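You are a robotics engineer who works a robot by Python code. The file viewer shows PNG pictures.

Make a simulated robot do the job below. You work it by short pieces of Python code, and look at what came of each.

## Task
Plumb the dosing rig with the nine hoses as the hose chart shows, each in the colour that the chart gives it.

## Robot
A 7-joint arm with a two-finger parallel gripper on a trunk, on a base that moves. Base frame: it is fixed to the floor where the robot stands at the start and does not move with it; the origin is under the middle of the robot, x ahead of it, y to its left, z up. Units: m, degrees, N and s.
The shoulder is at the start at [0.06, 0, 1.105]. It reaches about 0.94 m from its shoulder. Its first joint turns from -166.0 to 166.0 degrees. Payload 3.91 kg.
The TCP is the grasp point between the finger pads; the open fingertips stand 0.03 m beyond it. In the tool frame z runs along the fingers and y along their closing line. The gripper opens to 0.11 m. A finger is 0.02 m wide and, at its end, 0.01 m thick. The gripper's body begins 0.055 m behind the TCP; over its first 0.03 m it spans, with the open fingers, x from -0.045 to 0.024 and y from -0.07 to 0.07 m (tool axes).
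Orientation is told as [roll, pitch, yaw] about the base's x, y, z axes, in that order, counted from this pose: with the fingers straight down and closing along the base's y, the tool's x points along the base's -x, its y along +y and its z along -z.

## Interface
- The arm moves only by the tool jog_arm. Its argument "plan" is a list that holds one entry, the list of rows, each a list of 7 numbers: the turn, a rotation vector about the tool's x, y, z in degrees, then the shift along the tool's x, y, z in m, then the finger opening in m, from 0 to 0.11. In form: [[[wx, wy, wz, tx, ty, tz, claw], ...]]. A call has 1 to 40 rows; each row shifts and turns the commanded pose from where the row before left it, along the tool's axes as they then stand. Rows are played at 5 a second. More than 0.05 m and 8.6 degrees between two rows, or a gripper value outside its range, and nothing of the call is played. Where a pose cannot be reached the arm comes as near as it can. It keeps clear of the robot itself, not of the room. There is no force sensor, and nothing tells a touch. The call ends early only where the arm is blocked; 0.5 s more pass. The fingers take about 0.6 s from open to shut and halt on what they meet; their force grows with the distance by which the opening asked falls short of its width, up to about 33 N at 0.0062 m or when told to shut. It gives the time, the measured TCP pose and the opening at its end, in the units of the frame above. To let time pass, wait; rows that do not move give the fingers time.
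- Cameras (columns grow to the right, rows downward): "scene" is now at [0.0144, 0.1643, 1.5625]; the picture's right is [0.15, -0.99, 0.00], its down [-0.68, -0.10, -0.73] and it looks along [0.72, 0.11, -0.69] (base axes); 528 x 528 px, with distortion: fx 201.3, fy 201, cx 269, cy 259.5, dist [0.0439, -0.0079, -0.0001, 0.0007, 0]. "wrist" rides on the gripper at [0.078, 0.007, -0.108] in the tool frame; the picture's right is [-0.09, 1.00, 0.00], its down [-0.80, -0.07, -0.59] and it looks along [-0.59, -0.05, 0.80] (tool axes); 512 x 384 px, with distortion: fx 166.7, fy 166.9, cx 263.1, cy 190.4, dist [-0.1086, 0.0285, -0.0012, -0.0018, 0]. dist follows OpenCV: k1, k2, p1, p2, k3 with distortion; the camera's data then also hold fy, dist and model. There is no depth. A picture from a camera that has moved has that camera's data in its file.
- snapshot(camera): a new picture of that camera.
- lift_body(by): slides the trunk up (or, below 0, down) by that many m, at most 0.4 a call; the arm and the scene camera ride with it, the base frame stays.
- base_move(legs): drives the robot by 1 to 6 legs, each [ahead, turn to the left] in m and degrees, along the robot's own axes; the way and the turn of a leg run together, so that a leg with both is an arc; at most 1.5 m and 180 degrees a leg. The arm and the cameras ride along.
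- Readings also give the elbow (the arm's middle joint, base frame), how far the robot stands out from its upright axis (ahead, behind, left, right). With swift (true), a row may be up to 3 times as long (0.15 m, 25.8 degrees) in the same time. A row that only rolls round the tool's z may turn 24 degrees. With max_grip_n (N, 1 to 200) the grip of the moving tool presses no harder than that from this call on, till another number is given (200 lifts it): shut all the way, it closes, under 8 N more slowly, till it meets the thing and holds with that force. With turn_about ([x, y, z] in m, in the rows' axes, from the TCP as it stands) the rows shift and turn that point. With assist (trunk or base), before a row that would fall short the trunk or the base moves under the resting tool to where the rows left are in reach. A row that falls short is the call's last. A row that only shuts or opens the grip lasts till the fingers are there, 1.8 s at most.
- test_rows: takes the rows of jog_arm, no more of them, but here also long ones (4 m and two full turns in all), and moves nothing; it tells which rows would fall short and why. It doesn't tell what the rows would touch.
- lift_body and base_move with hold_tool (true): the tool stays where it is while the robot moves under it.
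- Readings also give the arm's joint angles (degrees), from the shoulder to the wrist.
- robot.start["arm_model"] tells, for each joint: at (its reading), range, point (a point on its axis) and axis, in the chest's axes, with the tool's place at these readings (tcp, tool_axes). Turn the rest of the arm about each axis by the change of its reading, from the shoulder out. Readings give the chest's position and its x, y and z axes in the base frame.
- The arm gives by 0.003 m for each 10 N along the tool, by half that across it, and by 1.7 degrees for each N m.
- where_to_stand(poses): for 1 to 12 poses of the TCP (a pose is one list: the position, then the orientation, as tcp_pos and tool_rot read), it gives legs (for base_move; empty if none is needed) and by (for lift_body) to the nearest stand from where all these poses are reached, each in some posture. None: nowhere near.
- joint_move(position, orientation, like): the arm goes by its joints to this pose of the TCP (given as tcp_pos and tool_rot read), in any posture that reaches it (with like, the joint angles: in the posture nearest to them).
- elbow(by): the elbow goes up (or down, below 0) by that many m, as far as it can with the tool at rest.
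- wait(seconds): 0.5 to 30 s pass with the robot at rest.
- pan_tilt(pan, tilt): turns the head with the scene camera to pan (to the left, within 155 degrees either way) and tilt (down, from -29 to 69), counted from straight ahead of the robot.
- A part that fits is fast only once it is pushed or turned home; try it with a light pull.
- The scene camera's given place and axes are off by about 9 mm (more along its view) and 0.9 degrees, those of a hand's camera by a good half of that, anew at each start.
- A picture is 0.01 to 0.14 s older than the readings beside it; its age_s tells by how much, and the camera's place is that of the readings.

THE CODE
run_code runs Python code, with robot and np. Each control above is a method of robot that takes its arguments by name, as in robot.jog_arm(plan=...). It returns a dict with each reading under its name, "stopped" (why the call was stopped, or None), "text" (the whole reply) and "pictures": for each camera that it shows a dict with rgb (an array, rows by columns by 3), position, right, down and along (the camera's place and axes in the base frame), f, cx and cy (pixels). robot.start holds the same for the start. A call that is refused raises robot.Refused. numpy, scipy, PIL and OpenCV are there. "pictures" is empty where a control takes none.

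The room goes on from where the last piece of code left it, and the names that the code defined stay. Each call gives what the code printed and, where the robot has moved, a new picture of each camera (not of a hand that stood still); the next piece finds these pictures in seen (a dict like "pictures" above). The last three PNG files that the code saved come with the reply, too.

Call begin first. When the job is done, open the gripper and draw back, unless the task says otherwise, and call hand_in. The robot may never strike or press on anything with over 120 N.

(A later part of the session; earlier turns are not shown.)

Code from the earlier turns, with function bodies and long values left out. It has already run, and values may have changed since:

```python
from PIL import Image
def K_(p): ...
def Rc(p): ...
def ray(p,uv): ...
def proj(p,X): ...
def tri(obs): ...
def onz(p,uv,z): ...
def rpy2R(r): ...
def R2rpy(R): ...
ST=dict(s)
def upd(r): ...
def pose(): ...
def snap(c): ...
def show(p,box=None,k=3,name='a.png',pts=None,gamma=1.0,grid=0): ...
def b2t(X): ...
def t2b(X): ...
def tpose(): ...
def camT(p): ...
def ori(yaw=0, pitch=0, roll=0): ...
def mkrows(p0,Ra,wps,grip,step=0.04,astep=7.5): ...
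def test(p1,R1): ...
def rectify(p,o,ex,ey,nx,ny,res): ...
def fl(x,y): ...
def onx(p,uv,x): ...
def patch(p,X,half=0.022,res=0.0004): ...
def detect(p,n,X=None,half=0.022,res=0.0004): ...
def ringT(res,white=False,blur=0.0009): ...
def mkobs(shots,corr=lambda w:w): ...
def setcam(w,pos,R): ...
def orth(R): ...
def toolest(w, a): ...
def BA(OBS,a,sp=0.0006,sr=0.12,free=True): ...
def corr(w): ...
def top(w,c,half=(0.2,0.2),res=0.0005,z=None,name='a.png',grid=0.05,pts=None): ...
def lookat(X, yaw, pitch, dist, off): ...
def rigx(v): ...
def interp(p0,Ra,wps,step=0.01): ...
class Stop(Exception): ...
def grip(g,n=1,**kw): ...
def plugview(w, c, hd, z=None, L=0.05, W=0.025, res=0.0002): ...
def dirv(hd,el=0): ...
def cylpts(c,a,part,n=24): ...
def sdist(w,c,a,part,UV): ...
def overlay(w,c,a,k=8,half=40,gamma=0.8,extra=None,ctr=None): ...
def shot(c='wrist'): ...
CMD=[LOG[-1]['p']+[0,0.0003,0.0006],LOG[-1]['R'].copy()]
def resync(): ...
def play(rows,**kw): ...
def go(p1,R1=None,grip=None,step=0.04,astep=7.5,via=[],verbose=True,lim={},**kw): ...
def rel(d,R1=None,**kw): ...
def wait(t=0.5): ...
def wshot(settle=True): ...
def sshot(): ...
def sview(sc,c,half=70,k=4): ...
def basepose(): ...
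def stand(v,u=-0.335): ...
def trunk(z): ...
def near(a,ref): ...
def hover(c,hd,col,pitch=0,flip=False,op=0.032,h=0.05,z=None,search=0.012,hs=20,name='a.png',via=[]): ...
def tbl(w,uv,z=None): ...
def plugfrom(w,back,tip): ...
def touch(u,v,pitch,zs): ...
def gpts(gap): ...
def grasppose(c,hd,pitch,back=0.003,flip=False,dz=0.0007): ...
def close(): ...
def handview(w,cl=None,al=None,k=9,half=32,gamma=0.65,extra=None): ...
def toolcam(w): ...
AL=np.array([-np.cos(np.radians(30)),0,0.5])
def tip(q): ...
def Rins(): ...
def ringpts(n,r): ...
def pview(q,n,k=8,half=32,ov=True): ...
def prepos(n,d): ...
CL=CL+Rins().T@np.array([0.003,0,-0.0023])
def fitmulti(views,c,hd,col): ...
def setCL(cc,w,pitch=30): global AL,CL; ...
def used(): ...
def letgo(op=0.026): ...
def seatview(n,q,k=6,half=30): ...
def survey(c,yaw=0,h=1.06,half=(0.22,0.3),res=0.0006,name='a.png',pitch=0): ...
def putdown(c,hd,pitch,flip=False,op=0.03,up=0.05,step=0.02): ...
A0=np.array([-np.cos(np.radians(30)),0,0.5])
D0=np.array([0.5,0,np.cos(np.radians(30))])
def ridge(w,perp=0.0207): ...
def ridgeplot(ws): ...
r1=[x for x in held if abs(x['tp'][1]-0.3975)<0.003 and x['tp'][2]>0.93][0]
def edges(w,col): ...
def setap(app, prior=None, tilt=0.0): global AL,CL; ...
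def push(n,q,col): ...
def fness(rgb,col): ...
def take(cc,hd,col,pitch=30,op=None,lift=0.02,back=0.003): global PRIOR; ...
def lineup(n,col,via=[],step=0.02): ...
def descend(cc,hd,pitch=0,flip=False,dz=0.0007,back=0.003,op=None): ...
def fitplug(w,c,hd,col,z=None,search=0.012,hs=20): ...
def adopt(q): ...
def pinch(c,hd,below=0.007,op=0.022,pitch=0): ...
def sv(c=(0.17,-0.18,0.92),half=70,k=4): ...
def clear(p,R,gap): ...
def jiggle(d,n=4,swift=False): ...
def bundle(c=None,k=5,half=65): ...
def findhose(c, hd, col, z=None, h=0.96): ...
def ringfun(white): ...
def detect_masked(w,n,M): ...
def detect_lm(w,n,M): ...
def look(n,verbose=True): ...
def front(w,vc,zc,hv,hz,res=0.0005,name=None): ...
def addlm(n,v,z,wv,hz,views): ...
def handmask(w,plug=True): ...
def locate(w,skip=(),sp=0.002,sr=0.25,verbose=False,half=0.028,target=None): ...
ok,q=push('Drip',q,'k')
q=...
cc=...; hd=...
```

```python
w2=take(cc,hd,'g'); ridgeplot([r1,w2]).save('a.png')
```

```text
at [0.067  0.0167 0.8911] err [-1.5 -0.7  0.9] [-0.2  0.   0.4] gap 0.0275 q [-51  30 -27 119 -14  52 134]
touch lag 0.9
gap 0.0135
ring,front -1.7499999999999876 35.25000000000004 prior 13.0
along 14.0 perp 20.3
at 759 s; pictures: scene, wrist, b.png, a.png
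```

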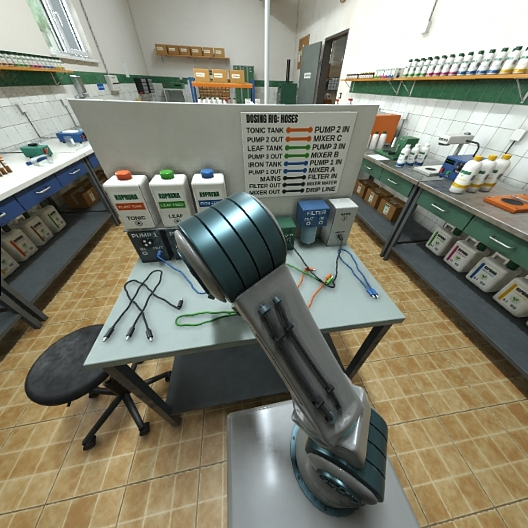

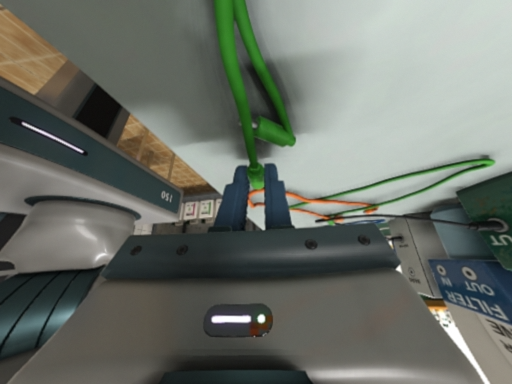

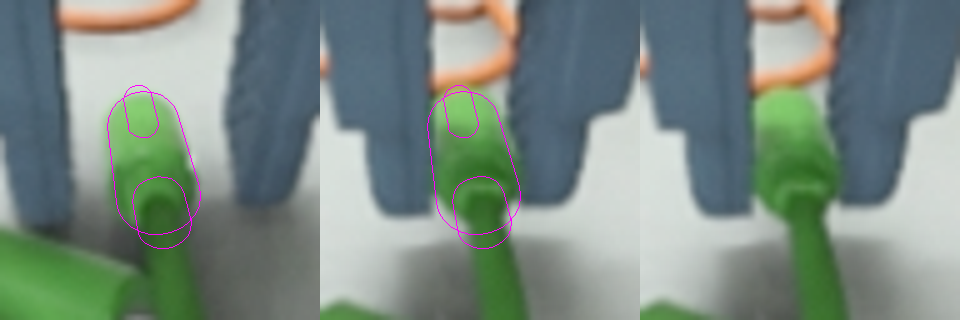

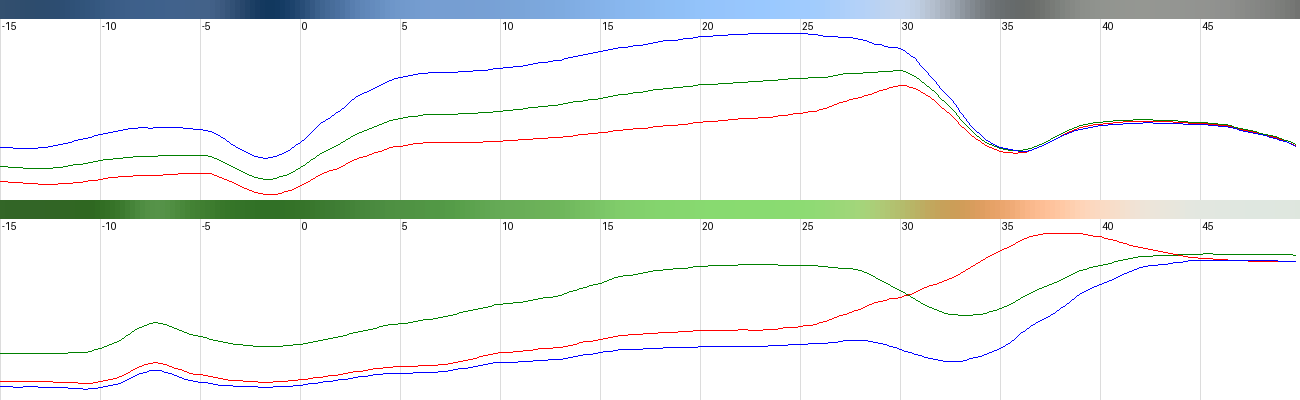

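```python
def approach(n,col,via):
    go(*prepos(n,0.025),via=via,step=0.02,astep=4); q=look(n); print('ring,front',edges(q,col))
    ridgeplot([q]).save('a.png'); Image.fromarray(np.hstack([pview(q,n,k=6),handview(q,k=6,gamma=0.6)])).save('c.png'); return q
q=approach('P3out','g',[(np.array([0.12,0.0,1.1]),ori(-70,30)),(np.array([0.25,0.05,1.16]),ori(-10,30)),(np.array([0.32,0.11,1.02]),ori(0,30))])
```

```text
at [0.3501 0.1169 0.9352] err [-1.7 -0.6 -3.5] [-0.3 -0.  -0.1] gap 0.0135 q [-27  41 -10  84  -8  28  28]
tip-port [-25.4  -1.1  -1.8] lag [-0.3 -0.9 -1.8] rot [-0.3  0.1 -0. ] read [-2.1 -0.8 -3.4] ['B', 'P2in', 'P3in', 'P3out', 'mOUT'] gap 0.0135
ring,front (np.float64(3.500000000000017), np.float64(31.250000000000043))
at 767 s; pictures: scene, wrist, a.png, c.png
```

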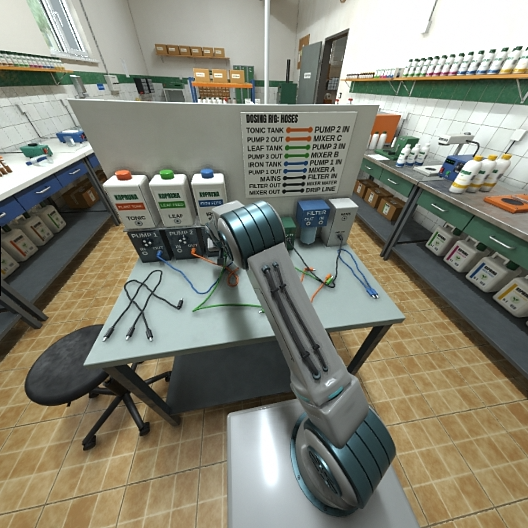

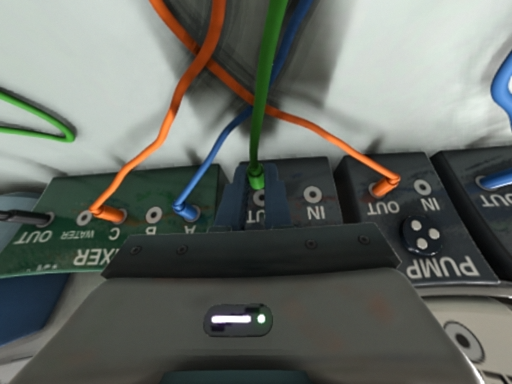

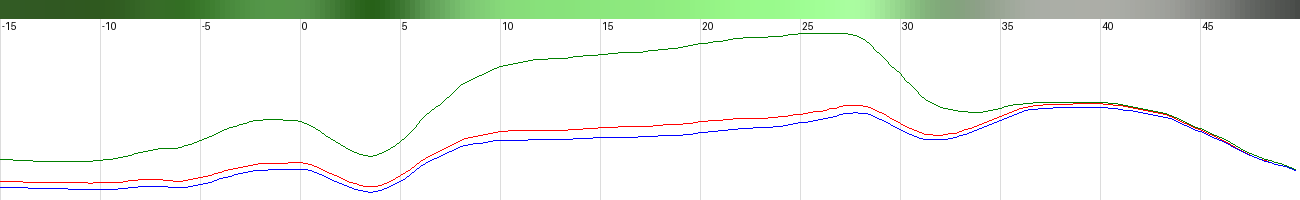

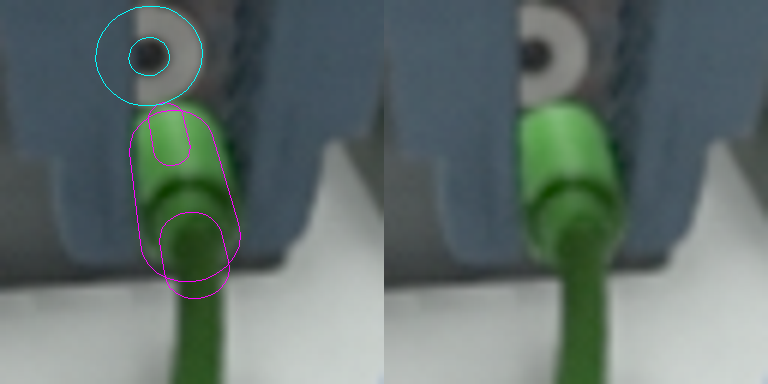

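```python
def setap2(r,f):
    global CL,AL
    t=0.0 if f is None else 24.5-np.degrees(np.arcsin(np.sin(np.radians(24.5))*(f-r-3.5)/28))
    if abs(t)<1.2: t=0.0
    app=r+16.6 if t==0 else (r+f+1.7)/2; p0=20.55-14*abs(np.sin(np.radians(t)))
    a0=app+2.2*(p0-20.7); dp=np.clip(-(a0-PRIOR-0.7)*2.2*0.25/(2.25+4.84*0.25),-0.5,0.5); pp=p0+dp; al_=app+2.2*(pp-20.7)
    tt=np.radians(30+t); AL=np.array([-np.cos(tt),0,np.sin(tt)]); CL=al_*1e-3*A0+pp*1e-3*D0+[0,-0.0005,0]; print('along',round(al_,1),'perp',round(pp,1),'nose-down',round(t,1))
def lineup(n,rf):
    setap2(*rf); go(*prepos(n,0.022),verbose=False,astep=4); q=look(n)
    if len(q['ob'])>=1: CMD[0]=CMD[0]+q['lag']*1e-3
    rel(np.array([-0.005,0,0])-q['e']*1e-3,verbose=False,step=0.01); q=look(n)
    for i in range(2):
        if max(abs(q['e'][1:]))<0.6 or len(q['ob'])<2: break
        rel(np.array([0,-q['e'][1],-q['e'][2]])*0.7e-3,verbose=False); q=look(n)
    Image.fromarray(np.hstack([pview(q,n,k=5),pview(q,n,k=5,ov=False)])).save('c.png'); return q
q=lineup('P3out',(3.5,31.25)); ok,q=push('P3out',q,'g'); print(edges(q,'g'))
if ok:
    letgo(); go([0.27,0.1,1.04],ori(0,15),verbose=False); w=survey((0.16,0.08),h=1.05,half=(0.18,0.22),name='b.png')
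```

```text
along 15.2 perp 19.3 nose-down 3.5
tip-port [-22.2  -0.8  -2.1] lag [-0.1 -0.7 -2. ] rot [-0.1  0.1 -0.1] read [-0.6 -0.8 -1.9] ['B', 'P2in', 'P3in', 'P3out', 'mOUT'] gap 0.0135
tip-port [-4.9  0.2  1. ] lag [0.1 0.2 1. ] rot [-0.1  0.2 -0.1] read [0.5 0.3 1.2] ['B', 'P2in', 'P3in', 'WATER'] gap 0.0135
tip-port [-4.8  0.2  1. ] lag [0.2 0.3 1.7] rot [-0.1  0.2 -0.1] read [0.5 0.5 1.9] ['B', 'P2in', 'P3in', 'WATER'] gap 0.0134
tip-port [-4.7  0.6 -0.4] lag [0.3 0.9 1. ] rot [-0.1  0.1 -0.1] read [-0.2  1.5  2.4] ['B', 'P2in', 'P3in', 'WATER'] gap 0.0134
bottomed at 14.4
depth/lag -1.6/0.1 0.7/0.4 1.9/-0.4 4.0/-0.4 5.1/-1.2 7.3/-1.0 8.2/-2.0 9.0/-3.1 10.1/-4.0 12.6/-3.6 13.8/-3.5 14.2/-4.4 14.4/-5.3 rings 4 gap 0.0134
pull test held: True (moved -0.0 lag 1.4 ) seat offset [ 2.44  0.1  -0.1 ]
(np.float64(3.500000000000017), np.float64(31.250000000000043))
gap 0.0256
at 795 s; pictures: scene, wrist, c.png, a.png, b.png
```

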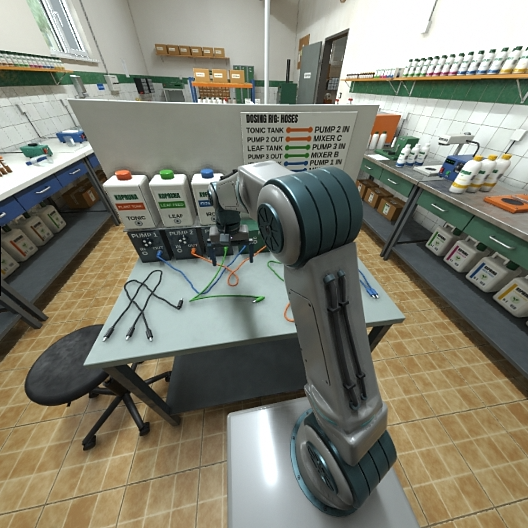

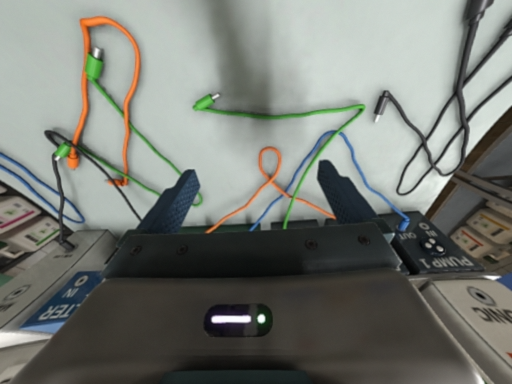

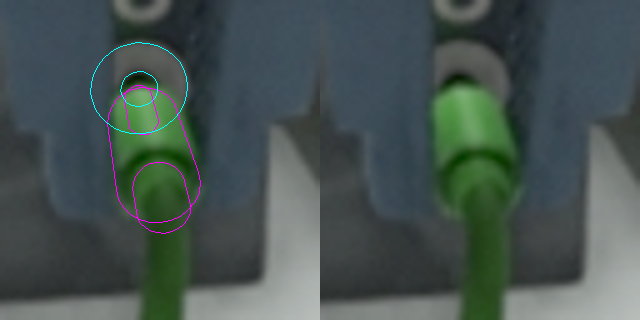

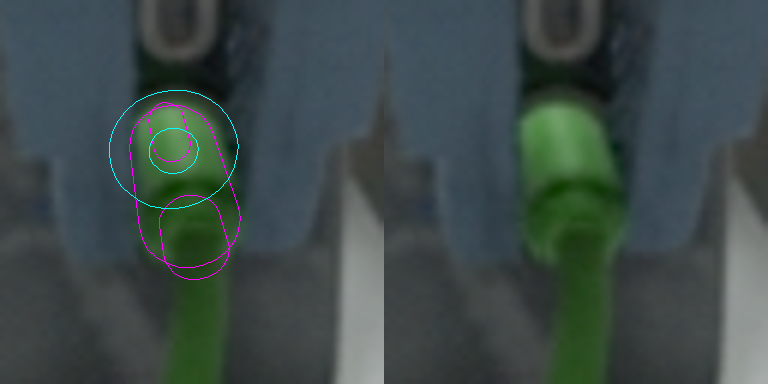

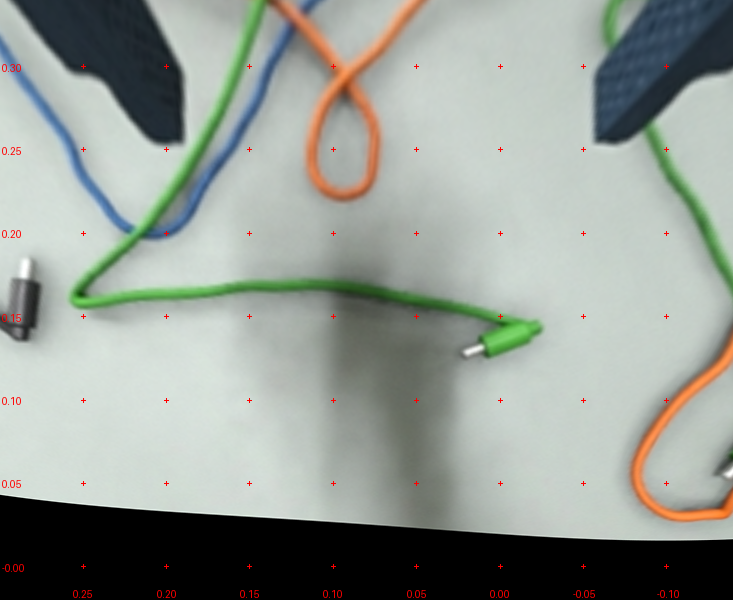

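```python
c2,h2=findhose([0.162,0.05],-100,'g',z=0.872)
w=pinch([c2[0],c2[1],0.869],h2,op=0.02)
go([0.21,0.0,0.985],ori(-70,0),step=0.015); w=wshot(); ims=[handview(w,k=3,half=70)]
go([0.17,0.04,0.895],ori(-70,0),via=[(np.array([0.205,0.005,0.95]),None)],step=0.008); w=wshot(); ims.append(handview(w,k=3,half=70))
grip(0.024); rel([0,0,0.07],verbose=False); Image.fromarray(np.hstack(ims)).save('c.png')
w=survey((0.18,0.03),h=1.02,half=(0.14,0.18),name='b.png')
```

```text
hose [0.1566 0.051  0.872 ] -100.0
at [0.1561 0.0517 0.8942] err [-0.5  0.8  2.4] [0.2 0.1 0.3] gap 0.0199 q [-35  30 -22 110  17  43 104]
gap 0.0048
at [0.2109 0.0015 0.9857] err [0.9 1.5 0.7] [ 0.1  0.  -0.2] gap 0.0048 q [-24  26 -18  96  10  59  73]
at [0.171  0.0416 0.8964] err [1.  1.6 1.4] [ 0.1  0.  -0.2] gap 0.0048 q [-28  30 -16 108  12  44  76]
gap 0.024
at 813 s; pictures: scene, wrist, a.png, c.png, b.png
```

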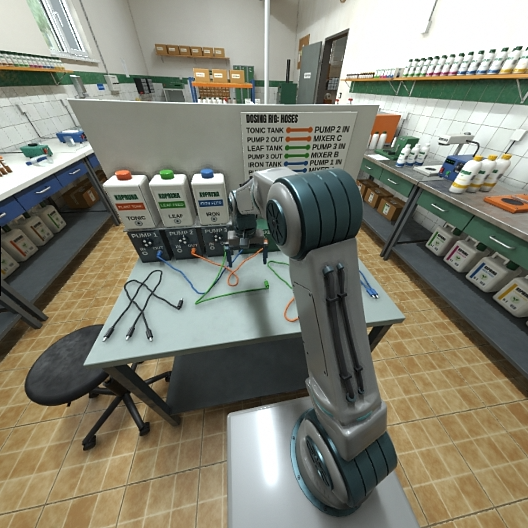

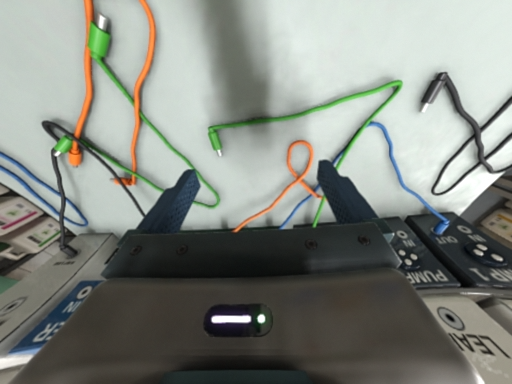

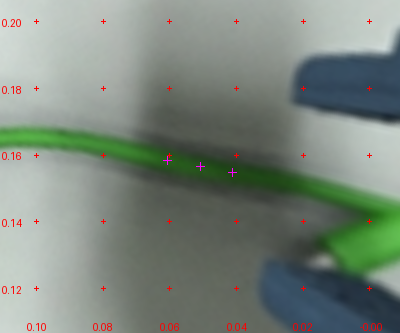

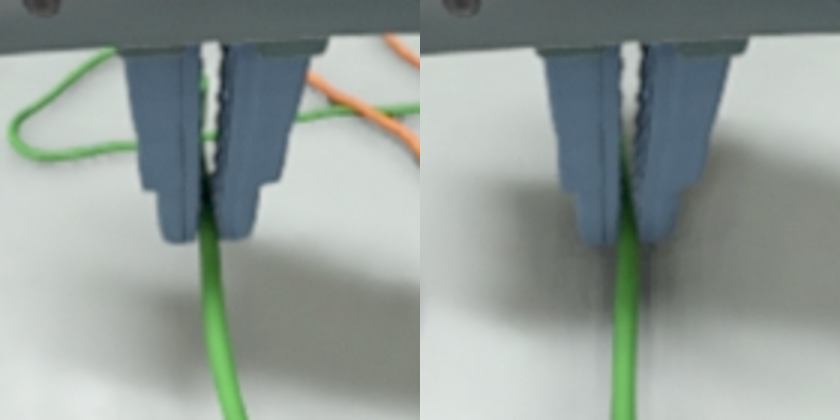

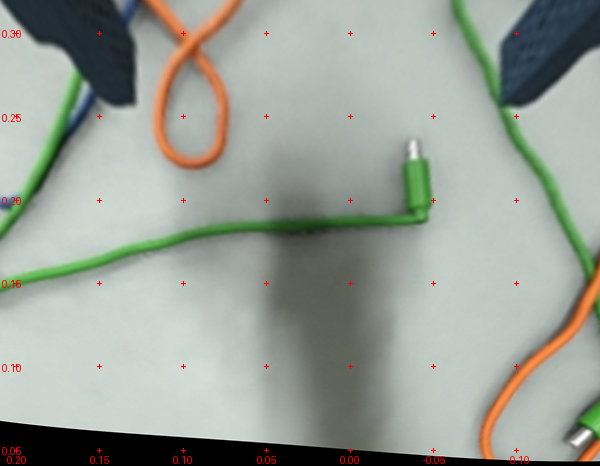

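```python
w,cc,hd=hover([0.21,-0.04],5,'g',pitch=30,h=0.04,op=0.028,name=None); w2=take(cc,hd,'g')
def approach(n,col,via,d=0.022):
    p_,R_=prepos(n,d); go(p_,R_,via=via+[(p_+[0,0,0.03],R_)],step=0.02,astep=4); q=look(n); rf=edges(q,col); print('ring,front',rf)
    ridgeplot([q]).save('a.png'); Image.fromarray(np.hstack([pview(q,n,k=5),handview(q,k=5,gamma=0.6)])).save('c.png'); return rf
rf=approach('B','g',[(np.array([0.25,-0.03,1.0]),ori(0,30))])
```

```text
at [ 0.1957 -0.0402  0.9315] err [ 0.9  1.1 -0.6] [-0.2 -0.1 -0. ] gap 0.028 q [ -8  18  -2 126  -2   6   4]
plug [ 0.2078 -0.0389  0.8708] 5.7 q 0.79
at [ 0.1929 -0.0375  0.8904] err [-0.8  2.8  0.2] [-0.3  0.2 -0.1] gap 0.0279 q [ -7  23  -1 127  -4   0   6]
touch lag 0.4
gap 0.0136
ring,front -1.7499999999999876 29.75000000000004 prior 14.7
along 14.8 perp 20.7
at [ 0.3512 -0.0129  0.9577] err [-3.4  4.2  3.4] [ 0.1  0.  -0. ] gap 0.0136 q [-16  33  -9  93  -1  24  11]
tip-port [-23.3   3.3   2.3] lag [-1.2  3.3  2.4] rot [0.1 0.1 0.1] read [-0.4  3.4  1.5] ['B', 'P3in', 'W', 'mOUT', 'WATER', 'fOUT'] gap 0.0136
ring,front (np.float64(-1.999999999999988), np.float64(30.25000000000004))
at 825 s; pictures: scene, wrist, b.png, a.png, c.png
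```

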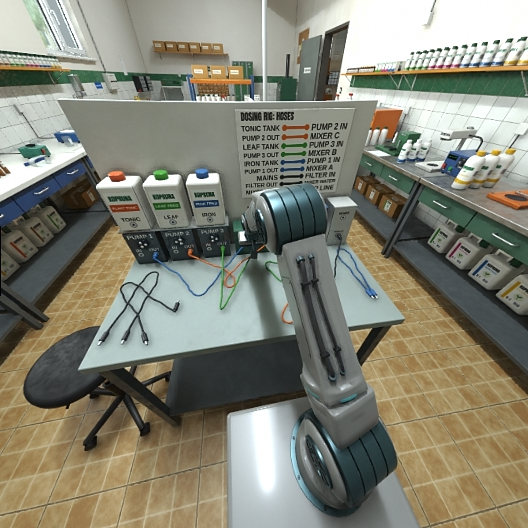

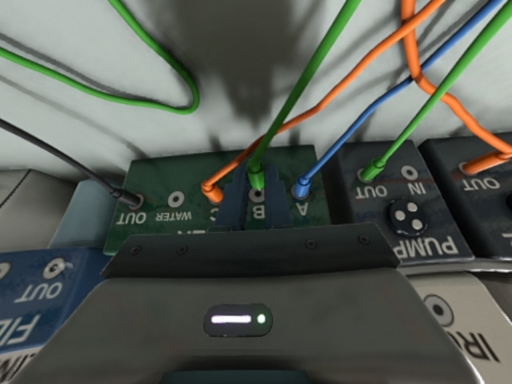

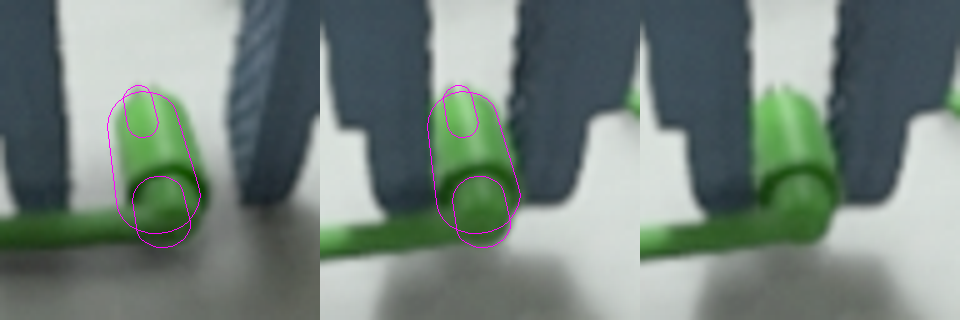

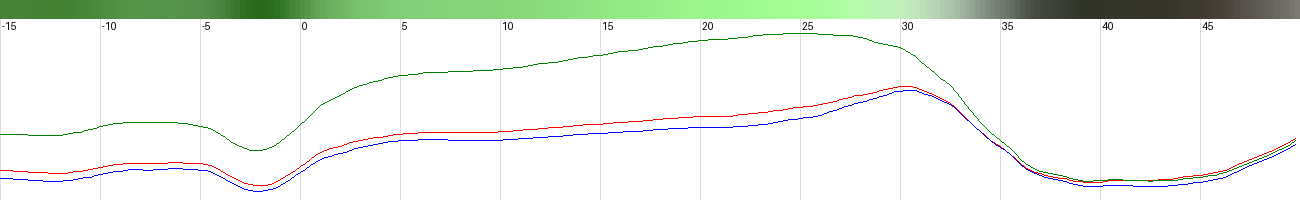

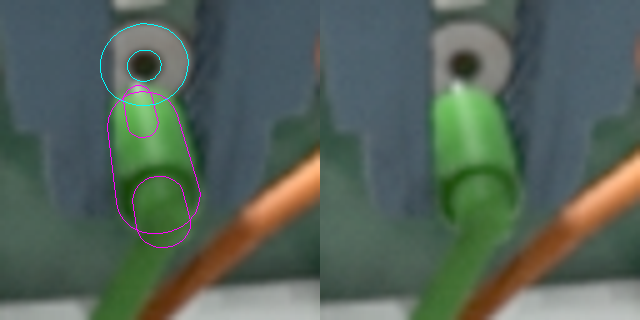

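```python
q=lineup('B',rf); ok,q=push('B',q,'g'); print(edges(q,'g'))
if ok:
    letgo(0.024); go([0.3,0.02,1.03],ori(0,25),grip=0.11); w=wshot(); q=locate(w,skip=used(),verbose=True); adopt(q); show(w,(60,40,460,235),3,None,gamma=0.8).rotate(180).save('b.png')
```

```text
along 14.7 perp 20.7 nose-down 0.0
tip-port [-21.7   0.2   0.9] lag [0.4 0.3 1. ] rot [0.  0.2 0.1] read [1.2 1.1 0.3] ['B', 'P3in', 'W', 'mOUT', 'WATER', 'fOUT'] gap 0.0136
tip-port [-4.6 -0.1  0.1] lag [ 0.3 -0.1 -0. ] rot [0.  0.  0.1] read [ 0.7  0.7 -0.4] ['Fout', 'P3in', 'W', 'Iron', 'mOUT', 'WATER'] gap 0.0136
bottomed at 14.0
depth/lag -1.5/0.2 0.3/0.0 2.0/-0.3 4.2/-0.0 4.8/-1.3 6.8/-1.4 7.8/-2.3 8.8/-3.3 9.5/-4.6 12.8/-3.2 13.9/-3.3 14.0/-4.5 14.0/-5.7 rings 3 gap 0.0135
pull test held: True (moved 0.01 lag 1.4 ) seat offset [ 2.01 -0.29 -1.05]
(np.float64(-2.4999999999999885), np.float64(30.750000000000043))
gap 0.0237
at [0.2962 0.0283 1.0312] err [-3.8  8.3  1.2] [-0.2 -0.2  0.3] gap 0.1095 q [-21  24 -10  94  -2  37  15]
located on ['Fin', 'Fout', 'P2in', 'P3in', 'Leaf'] dx [-0.77  1.43  0.1  -0.1   0.15  0.02] rms 0.012
cmd corrected by [-2.   4.4  0.2] [-0.11  0.15  0.18]
at 849 s; pictures: scene, wrist, c.png, a.png, b.png
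```

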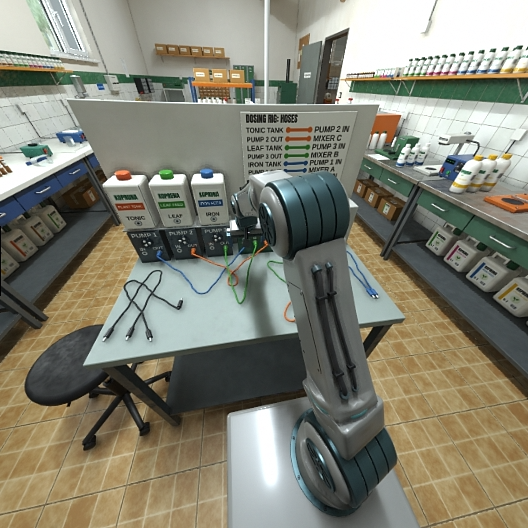

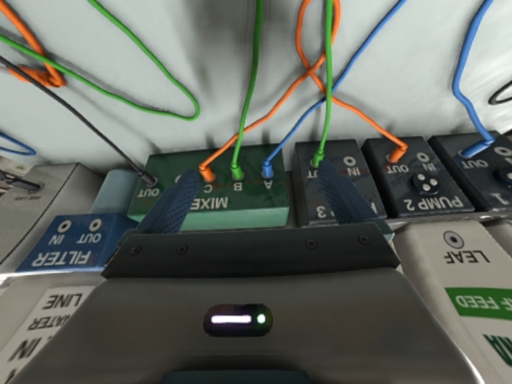

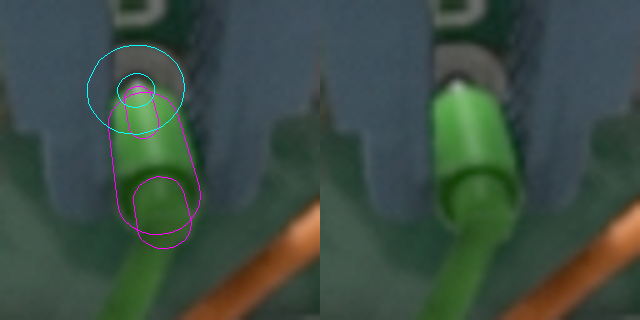

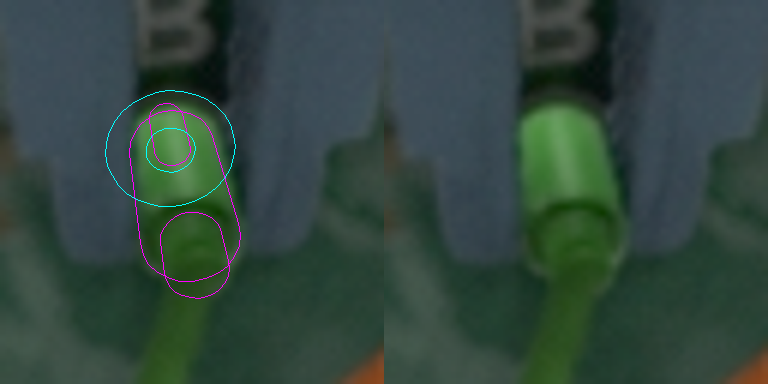

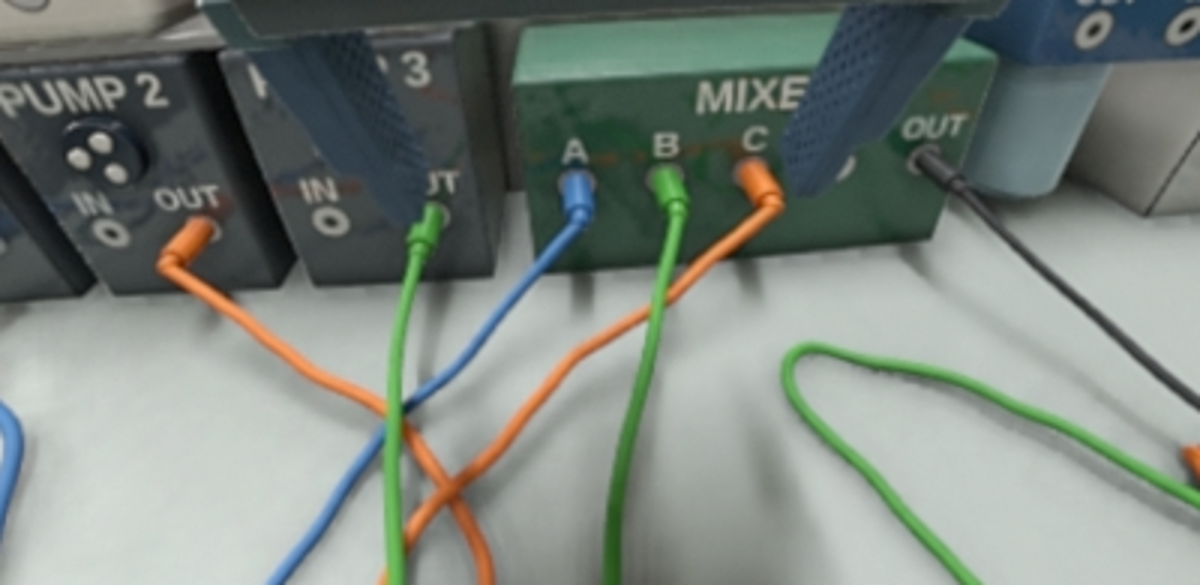

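```python
wait(1.5); w=wshot(); q=locate(w,skip=used(),verbose=True); adopt(q); print(ST['joint angles'],ST['chest position'],basepose())
w=survey((0.19,-0.24),h=1.09,half=(0.22,0.28),res=0.0005); print((w['p']-CMD[0])*1e3)
```

```text
located on ['Fin', 'Fout', 'P2in', 'P3in', 'Leaf'] dx [-0.2   0.25  0.61 -0.01  0.16  0.03] rms 0.011
cmd corrected by [-0.6  1.   1. ] [-0.   -0.08  0.02]
[-19.3, 24.8, -9.0, 93.3, -1.4, 37.5, 13.7] [0.1841, -0.05, 1.0193] (np.float64(-0.3524495708749285), np.float64(-0.11270399278676307), 1.0600000000000023)
[ 2.4893 -3.6613 -3.1192]
at 855 s; pictures: scene, wrist, a.png
```

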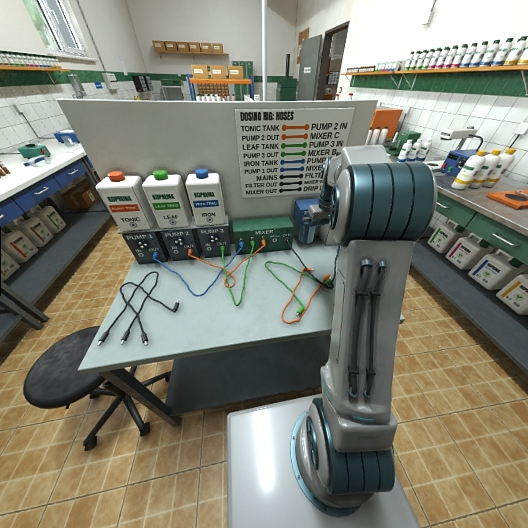

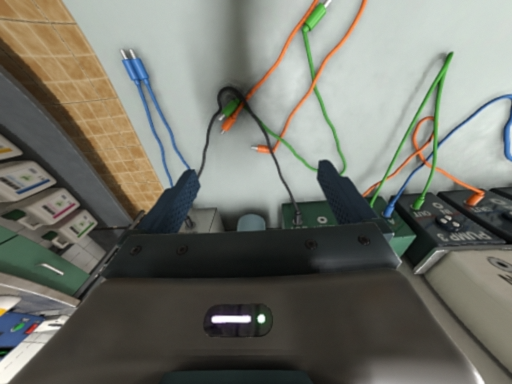

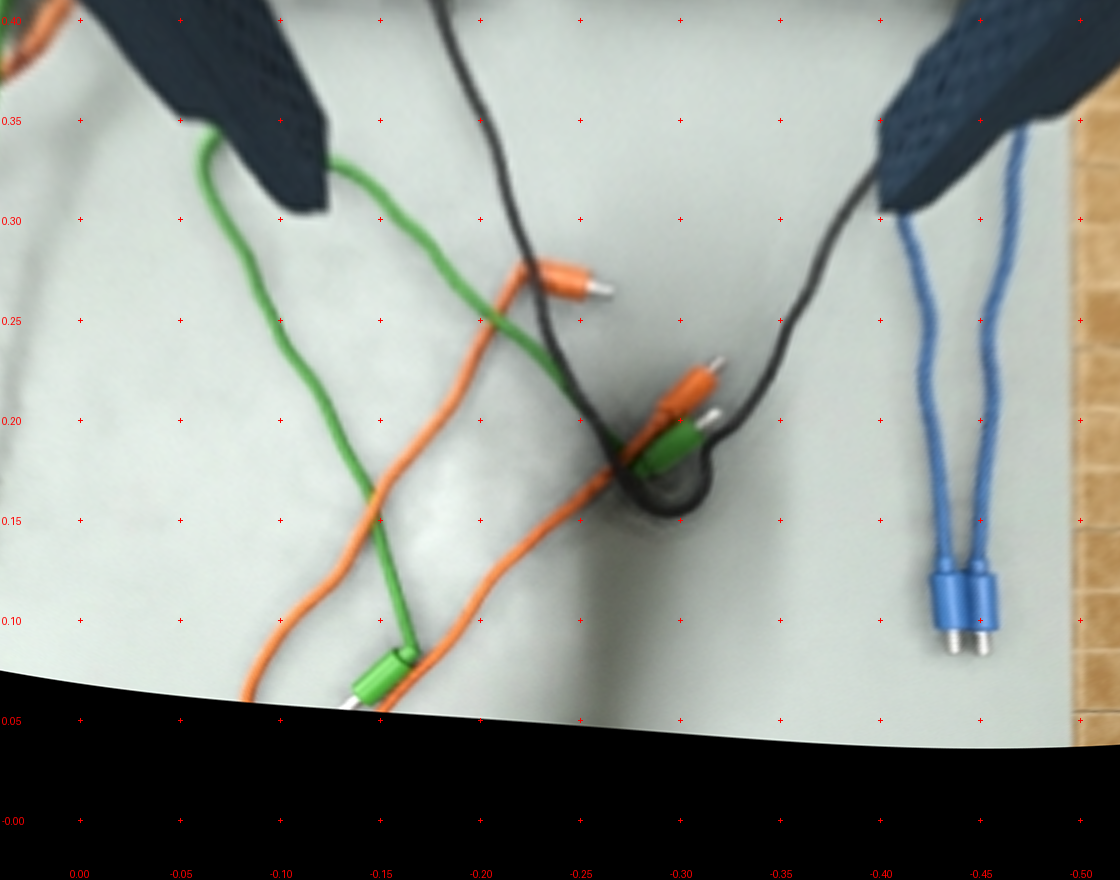

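```python
CMD[0]=w['p'].copy()
c2,h2=findhose([0.072,-0.088],-22,'o')
w=pinch(c2,h2,op=0.022)
upd(robot.pan_tilt(pan=-18,tilt=48)); S_=[]
for P,R_ in (([0.0,-0.05,0.94],ori(-30,0)),([-0.04,-0.01,1.04],ori(-35,-10)),([0.0,0.0,1.2],ori(-35,-25))):
    go(P,R_,step=0.012,astep=3); S_.append(sv((0.12,-0.12,0.95),70,3.5))
Image.fromarray(np.hstack(S_)).save('b.png')
```

```text
hose [ 0.0715 -0.0892  0.8678] -28.3
at [ 0.0697 -0.0903  0.8925] err [-1.8 -1.2  0.7] [ 0.1 -0.  -0.1] gap 0.022 q [ -8  17  -8 131   6  33  24]
gap 0.0053
at [-0.0012 -0.0508  0.94  ] err [-1.2 -0.8  0. ] [-0.2  0.1  0.2] gap 0.0053 q [-16   2  -8 140   2  38  38]
at [-0.0395 -0.0105  1.0424] err [ 0.5 -0.5  2.4] [ 0.2 -0.  -0.2] gap 0.0053 q [-18 -10  -6 132   8  64  44]
at [-0.0003 -0.0018  1.2033] err [-0.3 -1.8  3.3] [ 0.  -0.1 -0.3] gap 0.0053 q [-16  -4 -10 102  17 100  43]
at 871 s; pictures: scene, wrist, a.png, b.png
```

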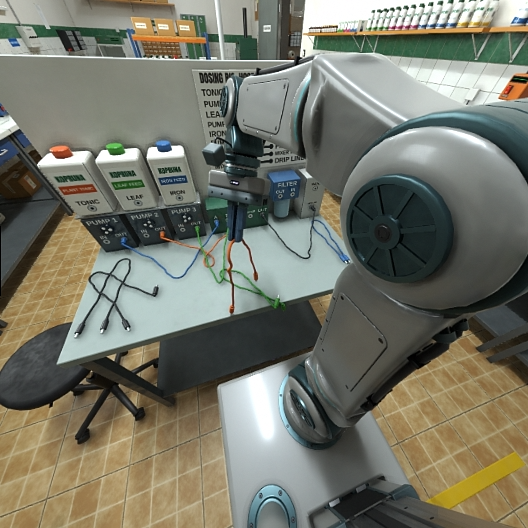

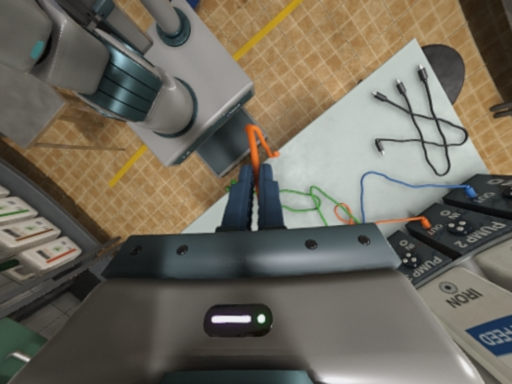

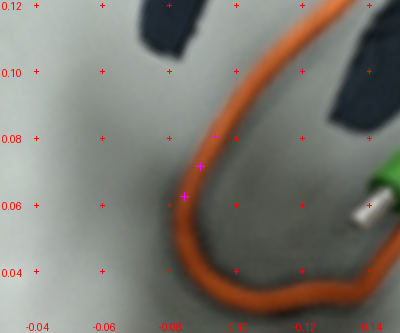

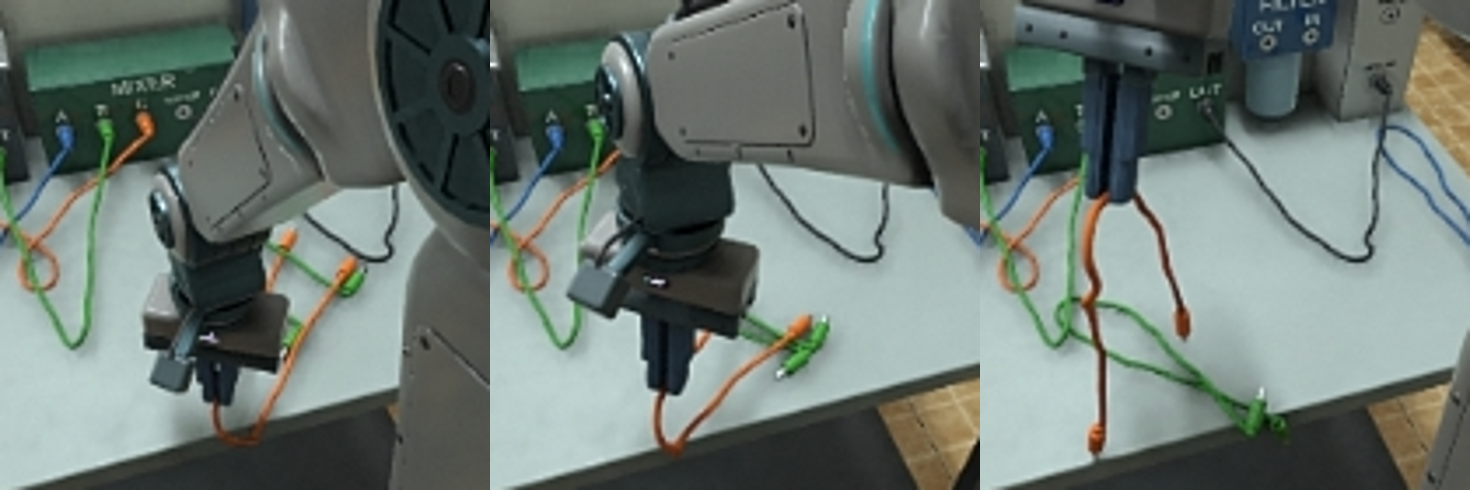

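```python
trunk(1.13)
go([0.07,0.0,1.2],ori(-90,-65),step=0.015,astep=4); wait(1); S_=[sv((0.08,0.0,1.0),70,3.5)]
go([0.065,0.25,0.915],ori(-90,-5),via=[(np.array([0.07,0.03,1.14]),ori(-90,-65)),(np.array([0.07,0.17,1.04]),ori(-90,-35))],step=0.015,astep=4)
w=wshot(); show(w,(96,0,416,230),2,None).rotate(180).save('a.png'); Image.fromarray(S_[0]).save('b.png')
```

```text
chest z 1.1314 tcp [-0.0012 -0.0006  1.2013]
at [ 0.0703 -0.001   1.2   ] err [ 0.3 -1.   0. ] [-0.2  0.2  0.1] gap 0.0053 q [ -7  10 -24 124  65  87  43]
at [0.0649 0.2483 0.9149] err [-0.1 -1.7 -0.1] [-0.1  0.1  0.3] gap 0.0053 q [-61  42 -25 109  39  34 100]
at 887 s; pictures: scene, wrist, a.png, b.png
```

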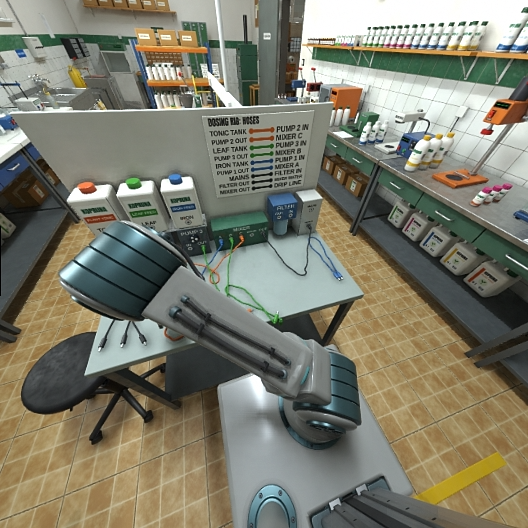

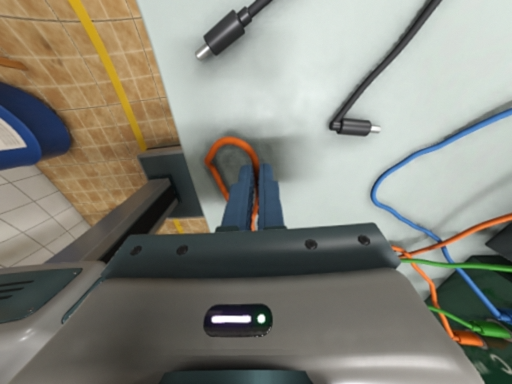

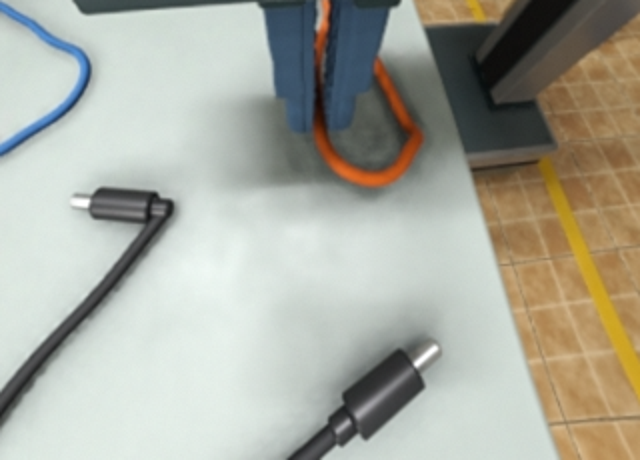

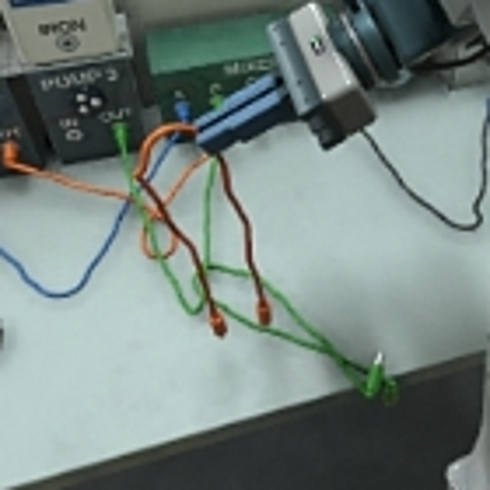

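```python
go([0.08,0.275,0.90],step=0.01); grip(0.035); rel([0,0,0.09],verbose=False)
go([0.1,0.05,1.06],ori(0,0),grip=0.11); w=wshot(); top(w,(0.09,0.07),(0.14,0.27),0.0005,name='a.png')
```

```text
at [0.0782 0.2738 0.9003] err [-1.8 -1.2  0.3] [-0.1  0.2  0.3] gap 0.0053 q [-61  46 -25 103  39  36 102]
gap 0.0351
at [0.0994 0.0497 1.0594] err [-0.6 -0.3 -0.6] [0.1 0.  0.3] gap 0.1099 q [-37  17 -20 118  10  46  11]
at 894 s; pictures: scene, wrist, a.png
```

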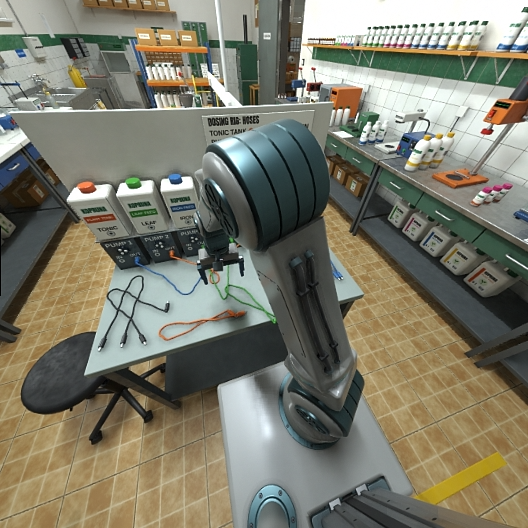

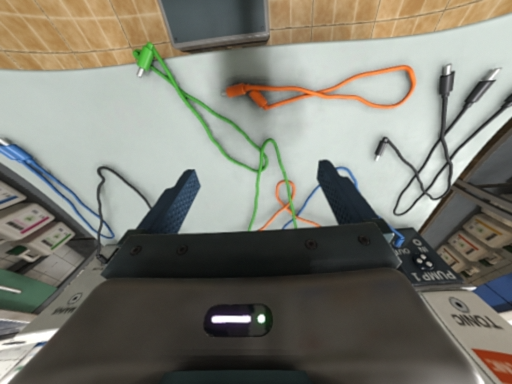

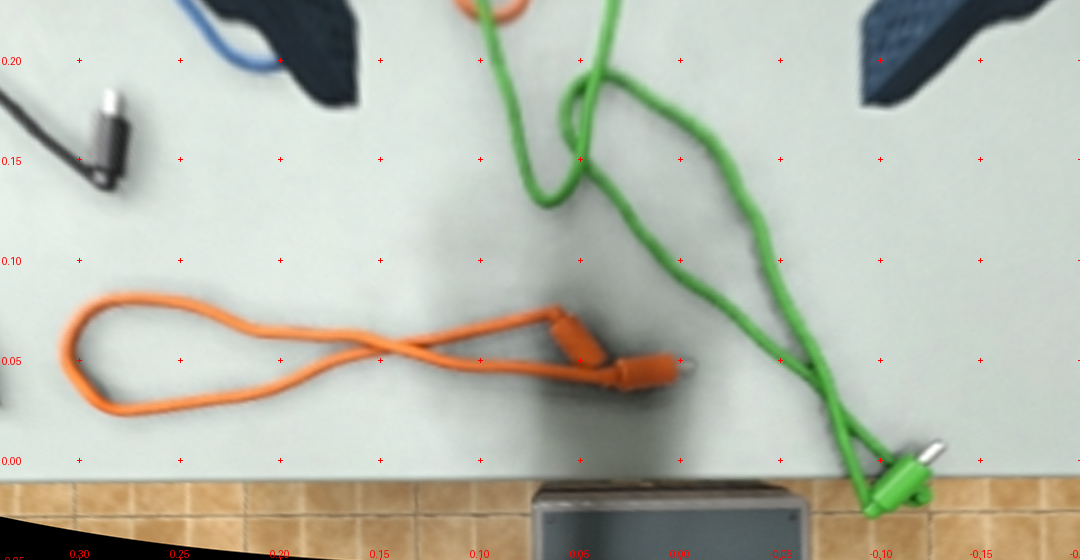

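```python
go([0.04,-0.07,0.96],ori(28,0),grip=0.03); w=wshot(); top(w,(0.04,-0.07),(0.05,0.06),0.0003,z=0.872,name='a.png',grid=0.02,pts=[[0.04,-0.07]])
w=pinch([0.04,-0.071,0.868],28,op=0.03)
go([0.065,-0.31,0.905],ori(85,0),via=[(np.array([0.045,-0.08,0.93]),ori(30,0)),(np.array([0.07,-0.2,0.94]),ori(65,0))],step=0.012,astep=3)
grip(0.035); rel([0,0,0.09],verbose=False)
go([0.1,-0.25,1.05],ori(0,0),grip=0.11); w=wshot(); top(w,(0.1,-0.25),(0.14,0.25),0.0006,name='b.png')
```

```text
at [ 0.0399 -0.0696  0.9598] err [-0.1  0.4 -0.2] [ 0.  0. -0.] gap 0.0298 q [-14  20 -11 137  12  23 -35]
at [ 0.0408 -0.0721  0.8927] err [ 0.8 -1.1  0.9] [-0.  -0.1 -0.1] gap 0.0298 q [ -7  32  -4 137  15  12 -38]
gap 0.0056
at [ 0.064  -0.3115  0.9046] err [-1.  -1.5 -0.4] [-0.2  0.   0.2] gap 0.0056 q [  35   33    5  126   -8   20 -108]
gap 0.0345
at [ 0.102  -0.251   1.0494] err [ 2.  -1.  -0.6] [-0.3  0.6 -0.1] gap 0.11 q [ 13  16  -9 120   3  44 -23]
at 912 s; pictures: scene, wrist, a.png, b.png
```

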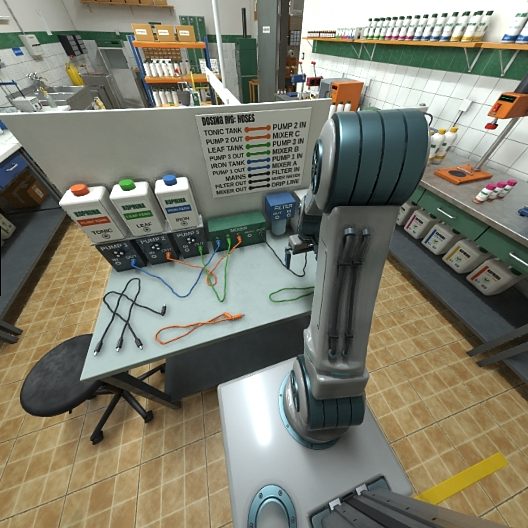

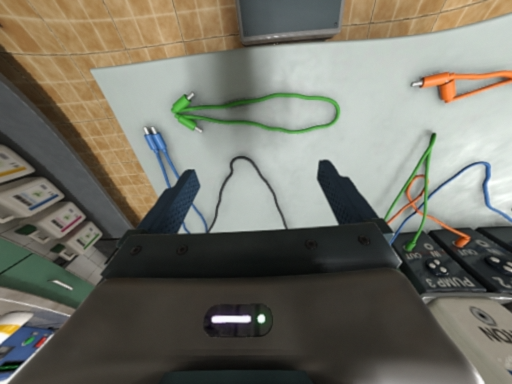

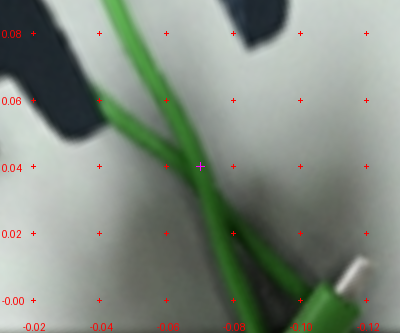

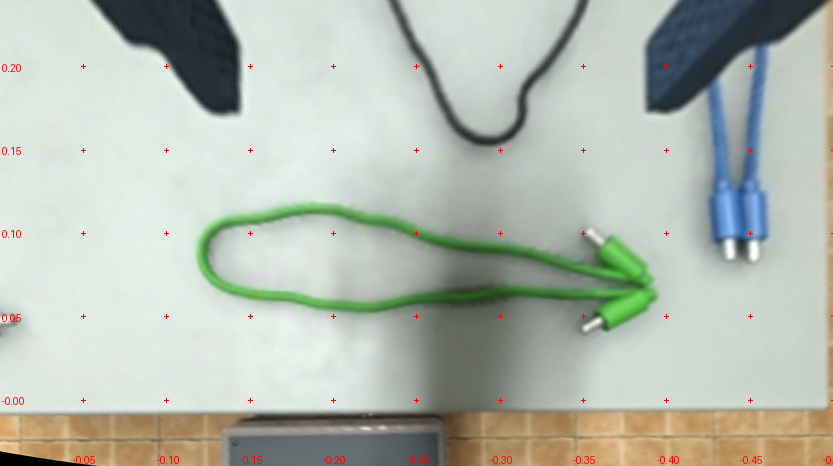

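```python
go([0.1,0.2,1.05],ori(60,0),verbose=False)
w,cc,hd=hover([0.052,0.362],200,'k',pitch=30,h=0.04,op=0.028,via=[(np.array([0.08,0.33,1.02]),ori(130,15)),(np.array([0.07,0.367,0.99]),ori(200,30))])
```

```text
at [0.0631 0.3652 0.9314] err [-3.2 -2.1 -0.7] [-0.4  0.1  0.2] gap 0.028 q [ -27   72   47   58  -26   88 -136]
plug [0.0505 0.359  0.8708] 205.3 q 0.81
at 921 s; pictures: scene, wrist, a.png
```

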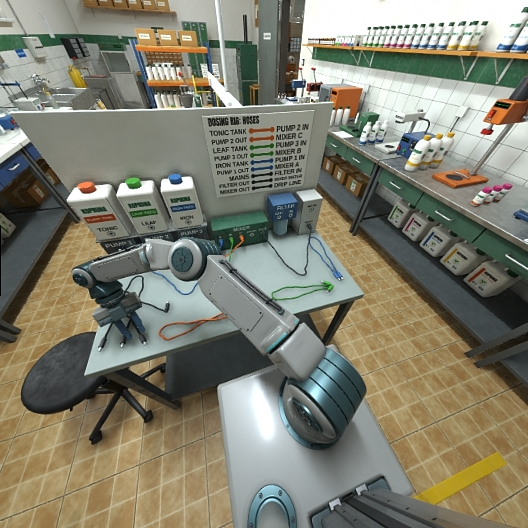

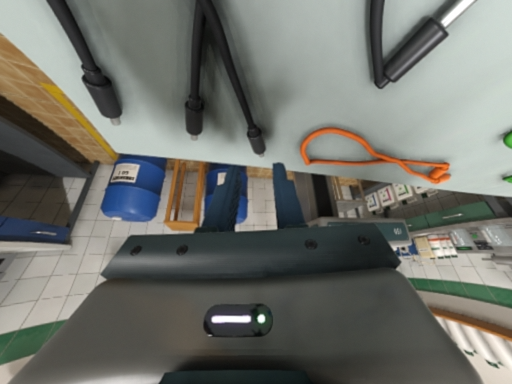

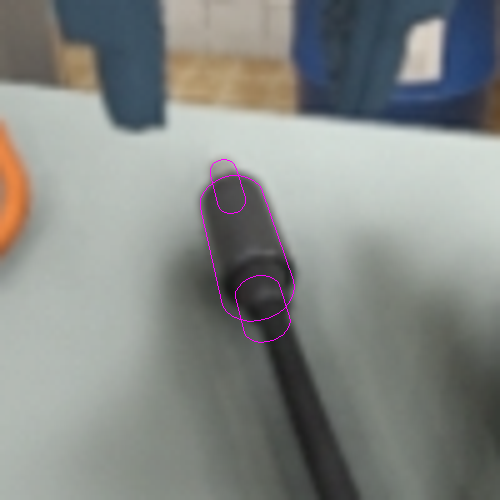

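```python
def soft(w,k=0.7): CMD[0]=CMD[0]+k*(w['p']-CMD[0])
_hover=hover
def hover(*a,**k):
    w,cc,hd=_hover(*a,**k); soft(w); return w,cc,hd
soft(w); w2=take(cc+0.001*dirv(hd),hd,'k')
S_=[]
go([0.10,0.33,1.15],ori(160,25),step=0.02,astep=4,assist='trunk')
go([0.12,0.26,1.36],ori(80,30),step=0.02,astep=4,assist='trunk'); upd(robot.pan_tilt(pan=0,tilt=38)); S_.append(sv((0.15,0.25,1.1),90,3))
go([0.16,0.2,1.49],ori(20,35),step=0.02,astep=4,assist='trunk'); S_.append(sv((0.15,0.2,1.15),90,3))
Image.fromarray(np.hstack(S_)).save('c.png')
```

```text
at [0.0623 0.3637 0.8915] err [-0.1 -0.9  1.3] [-0.   0.7  0.3] gap 0.028 q [ -28   76   46   56  -28   87 -141]
touch lag 1.2
gap 0.0133
ring,front -1.7499999999999876 None prior 13.2
along 14.1 perp 20.4
at [0.1025 0.3312 1.1487] err [ 2.5  1.2 -1.3] [0.1 0.6 0.4] gap 0.0134 q [ -14   48   50   65  -10   86 -104]
at [0.1216 0.2601 1.3585] err [ 1.6  0.1 -1.5] [-0.1  0.5  0.4] gap 0.0135 q [ -2  16  40  74  10  70 -43]
at [0.1629 0.2024 1.4901] err [2.9 2.4 0.1] [-0.3  0.2  0.2] gap 0.0135 q [-18  14  25  54 -17  80  19]
at 940 s; pictures: scene, wrist, b.png, c.png
```

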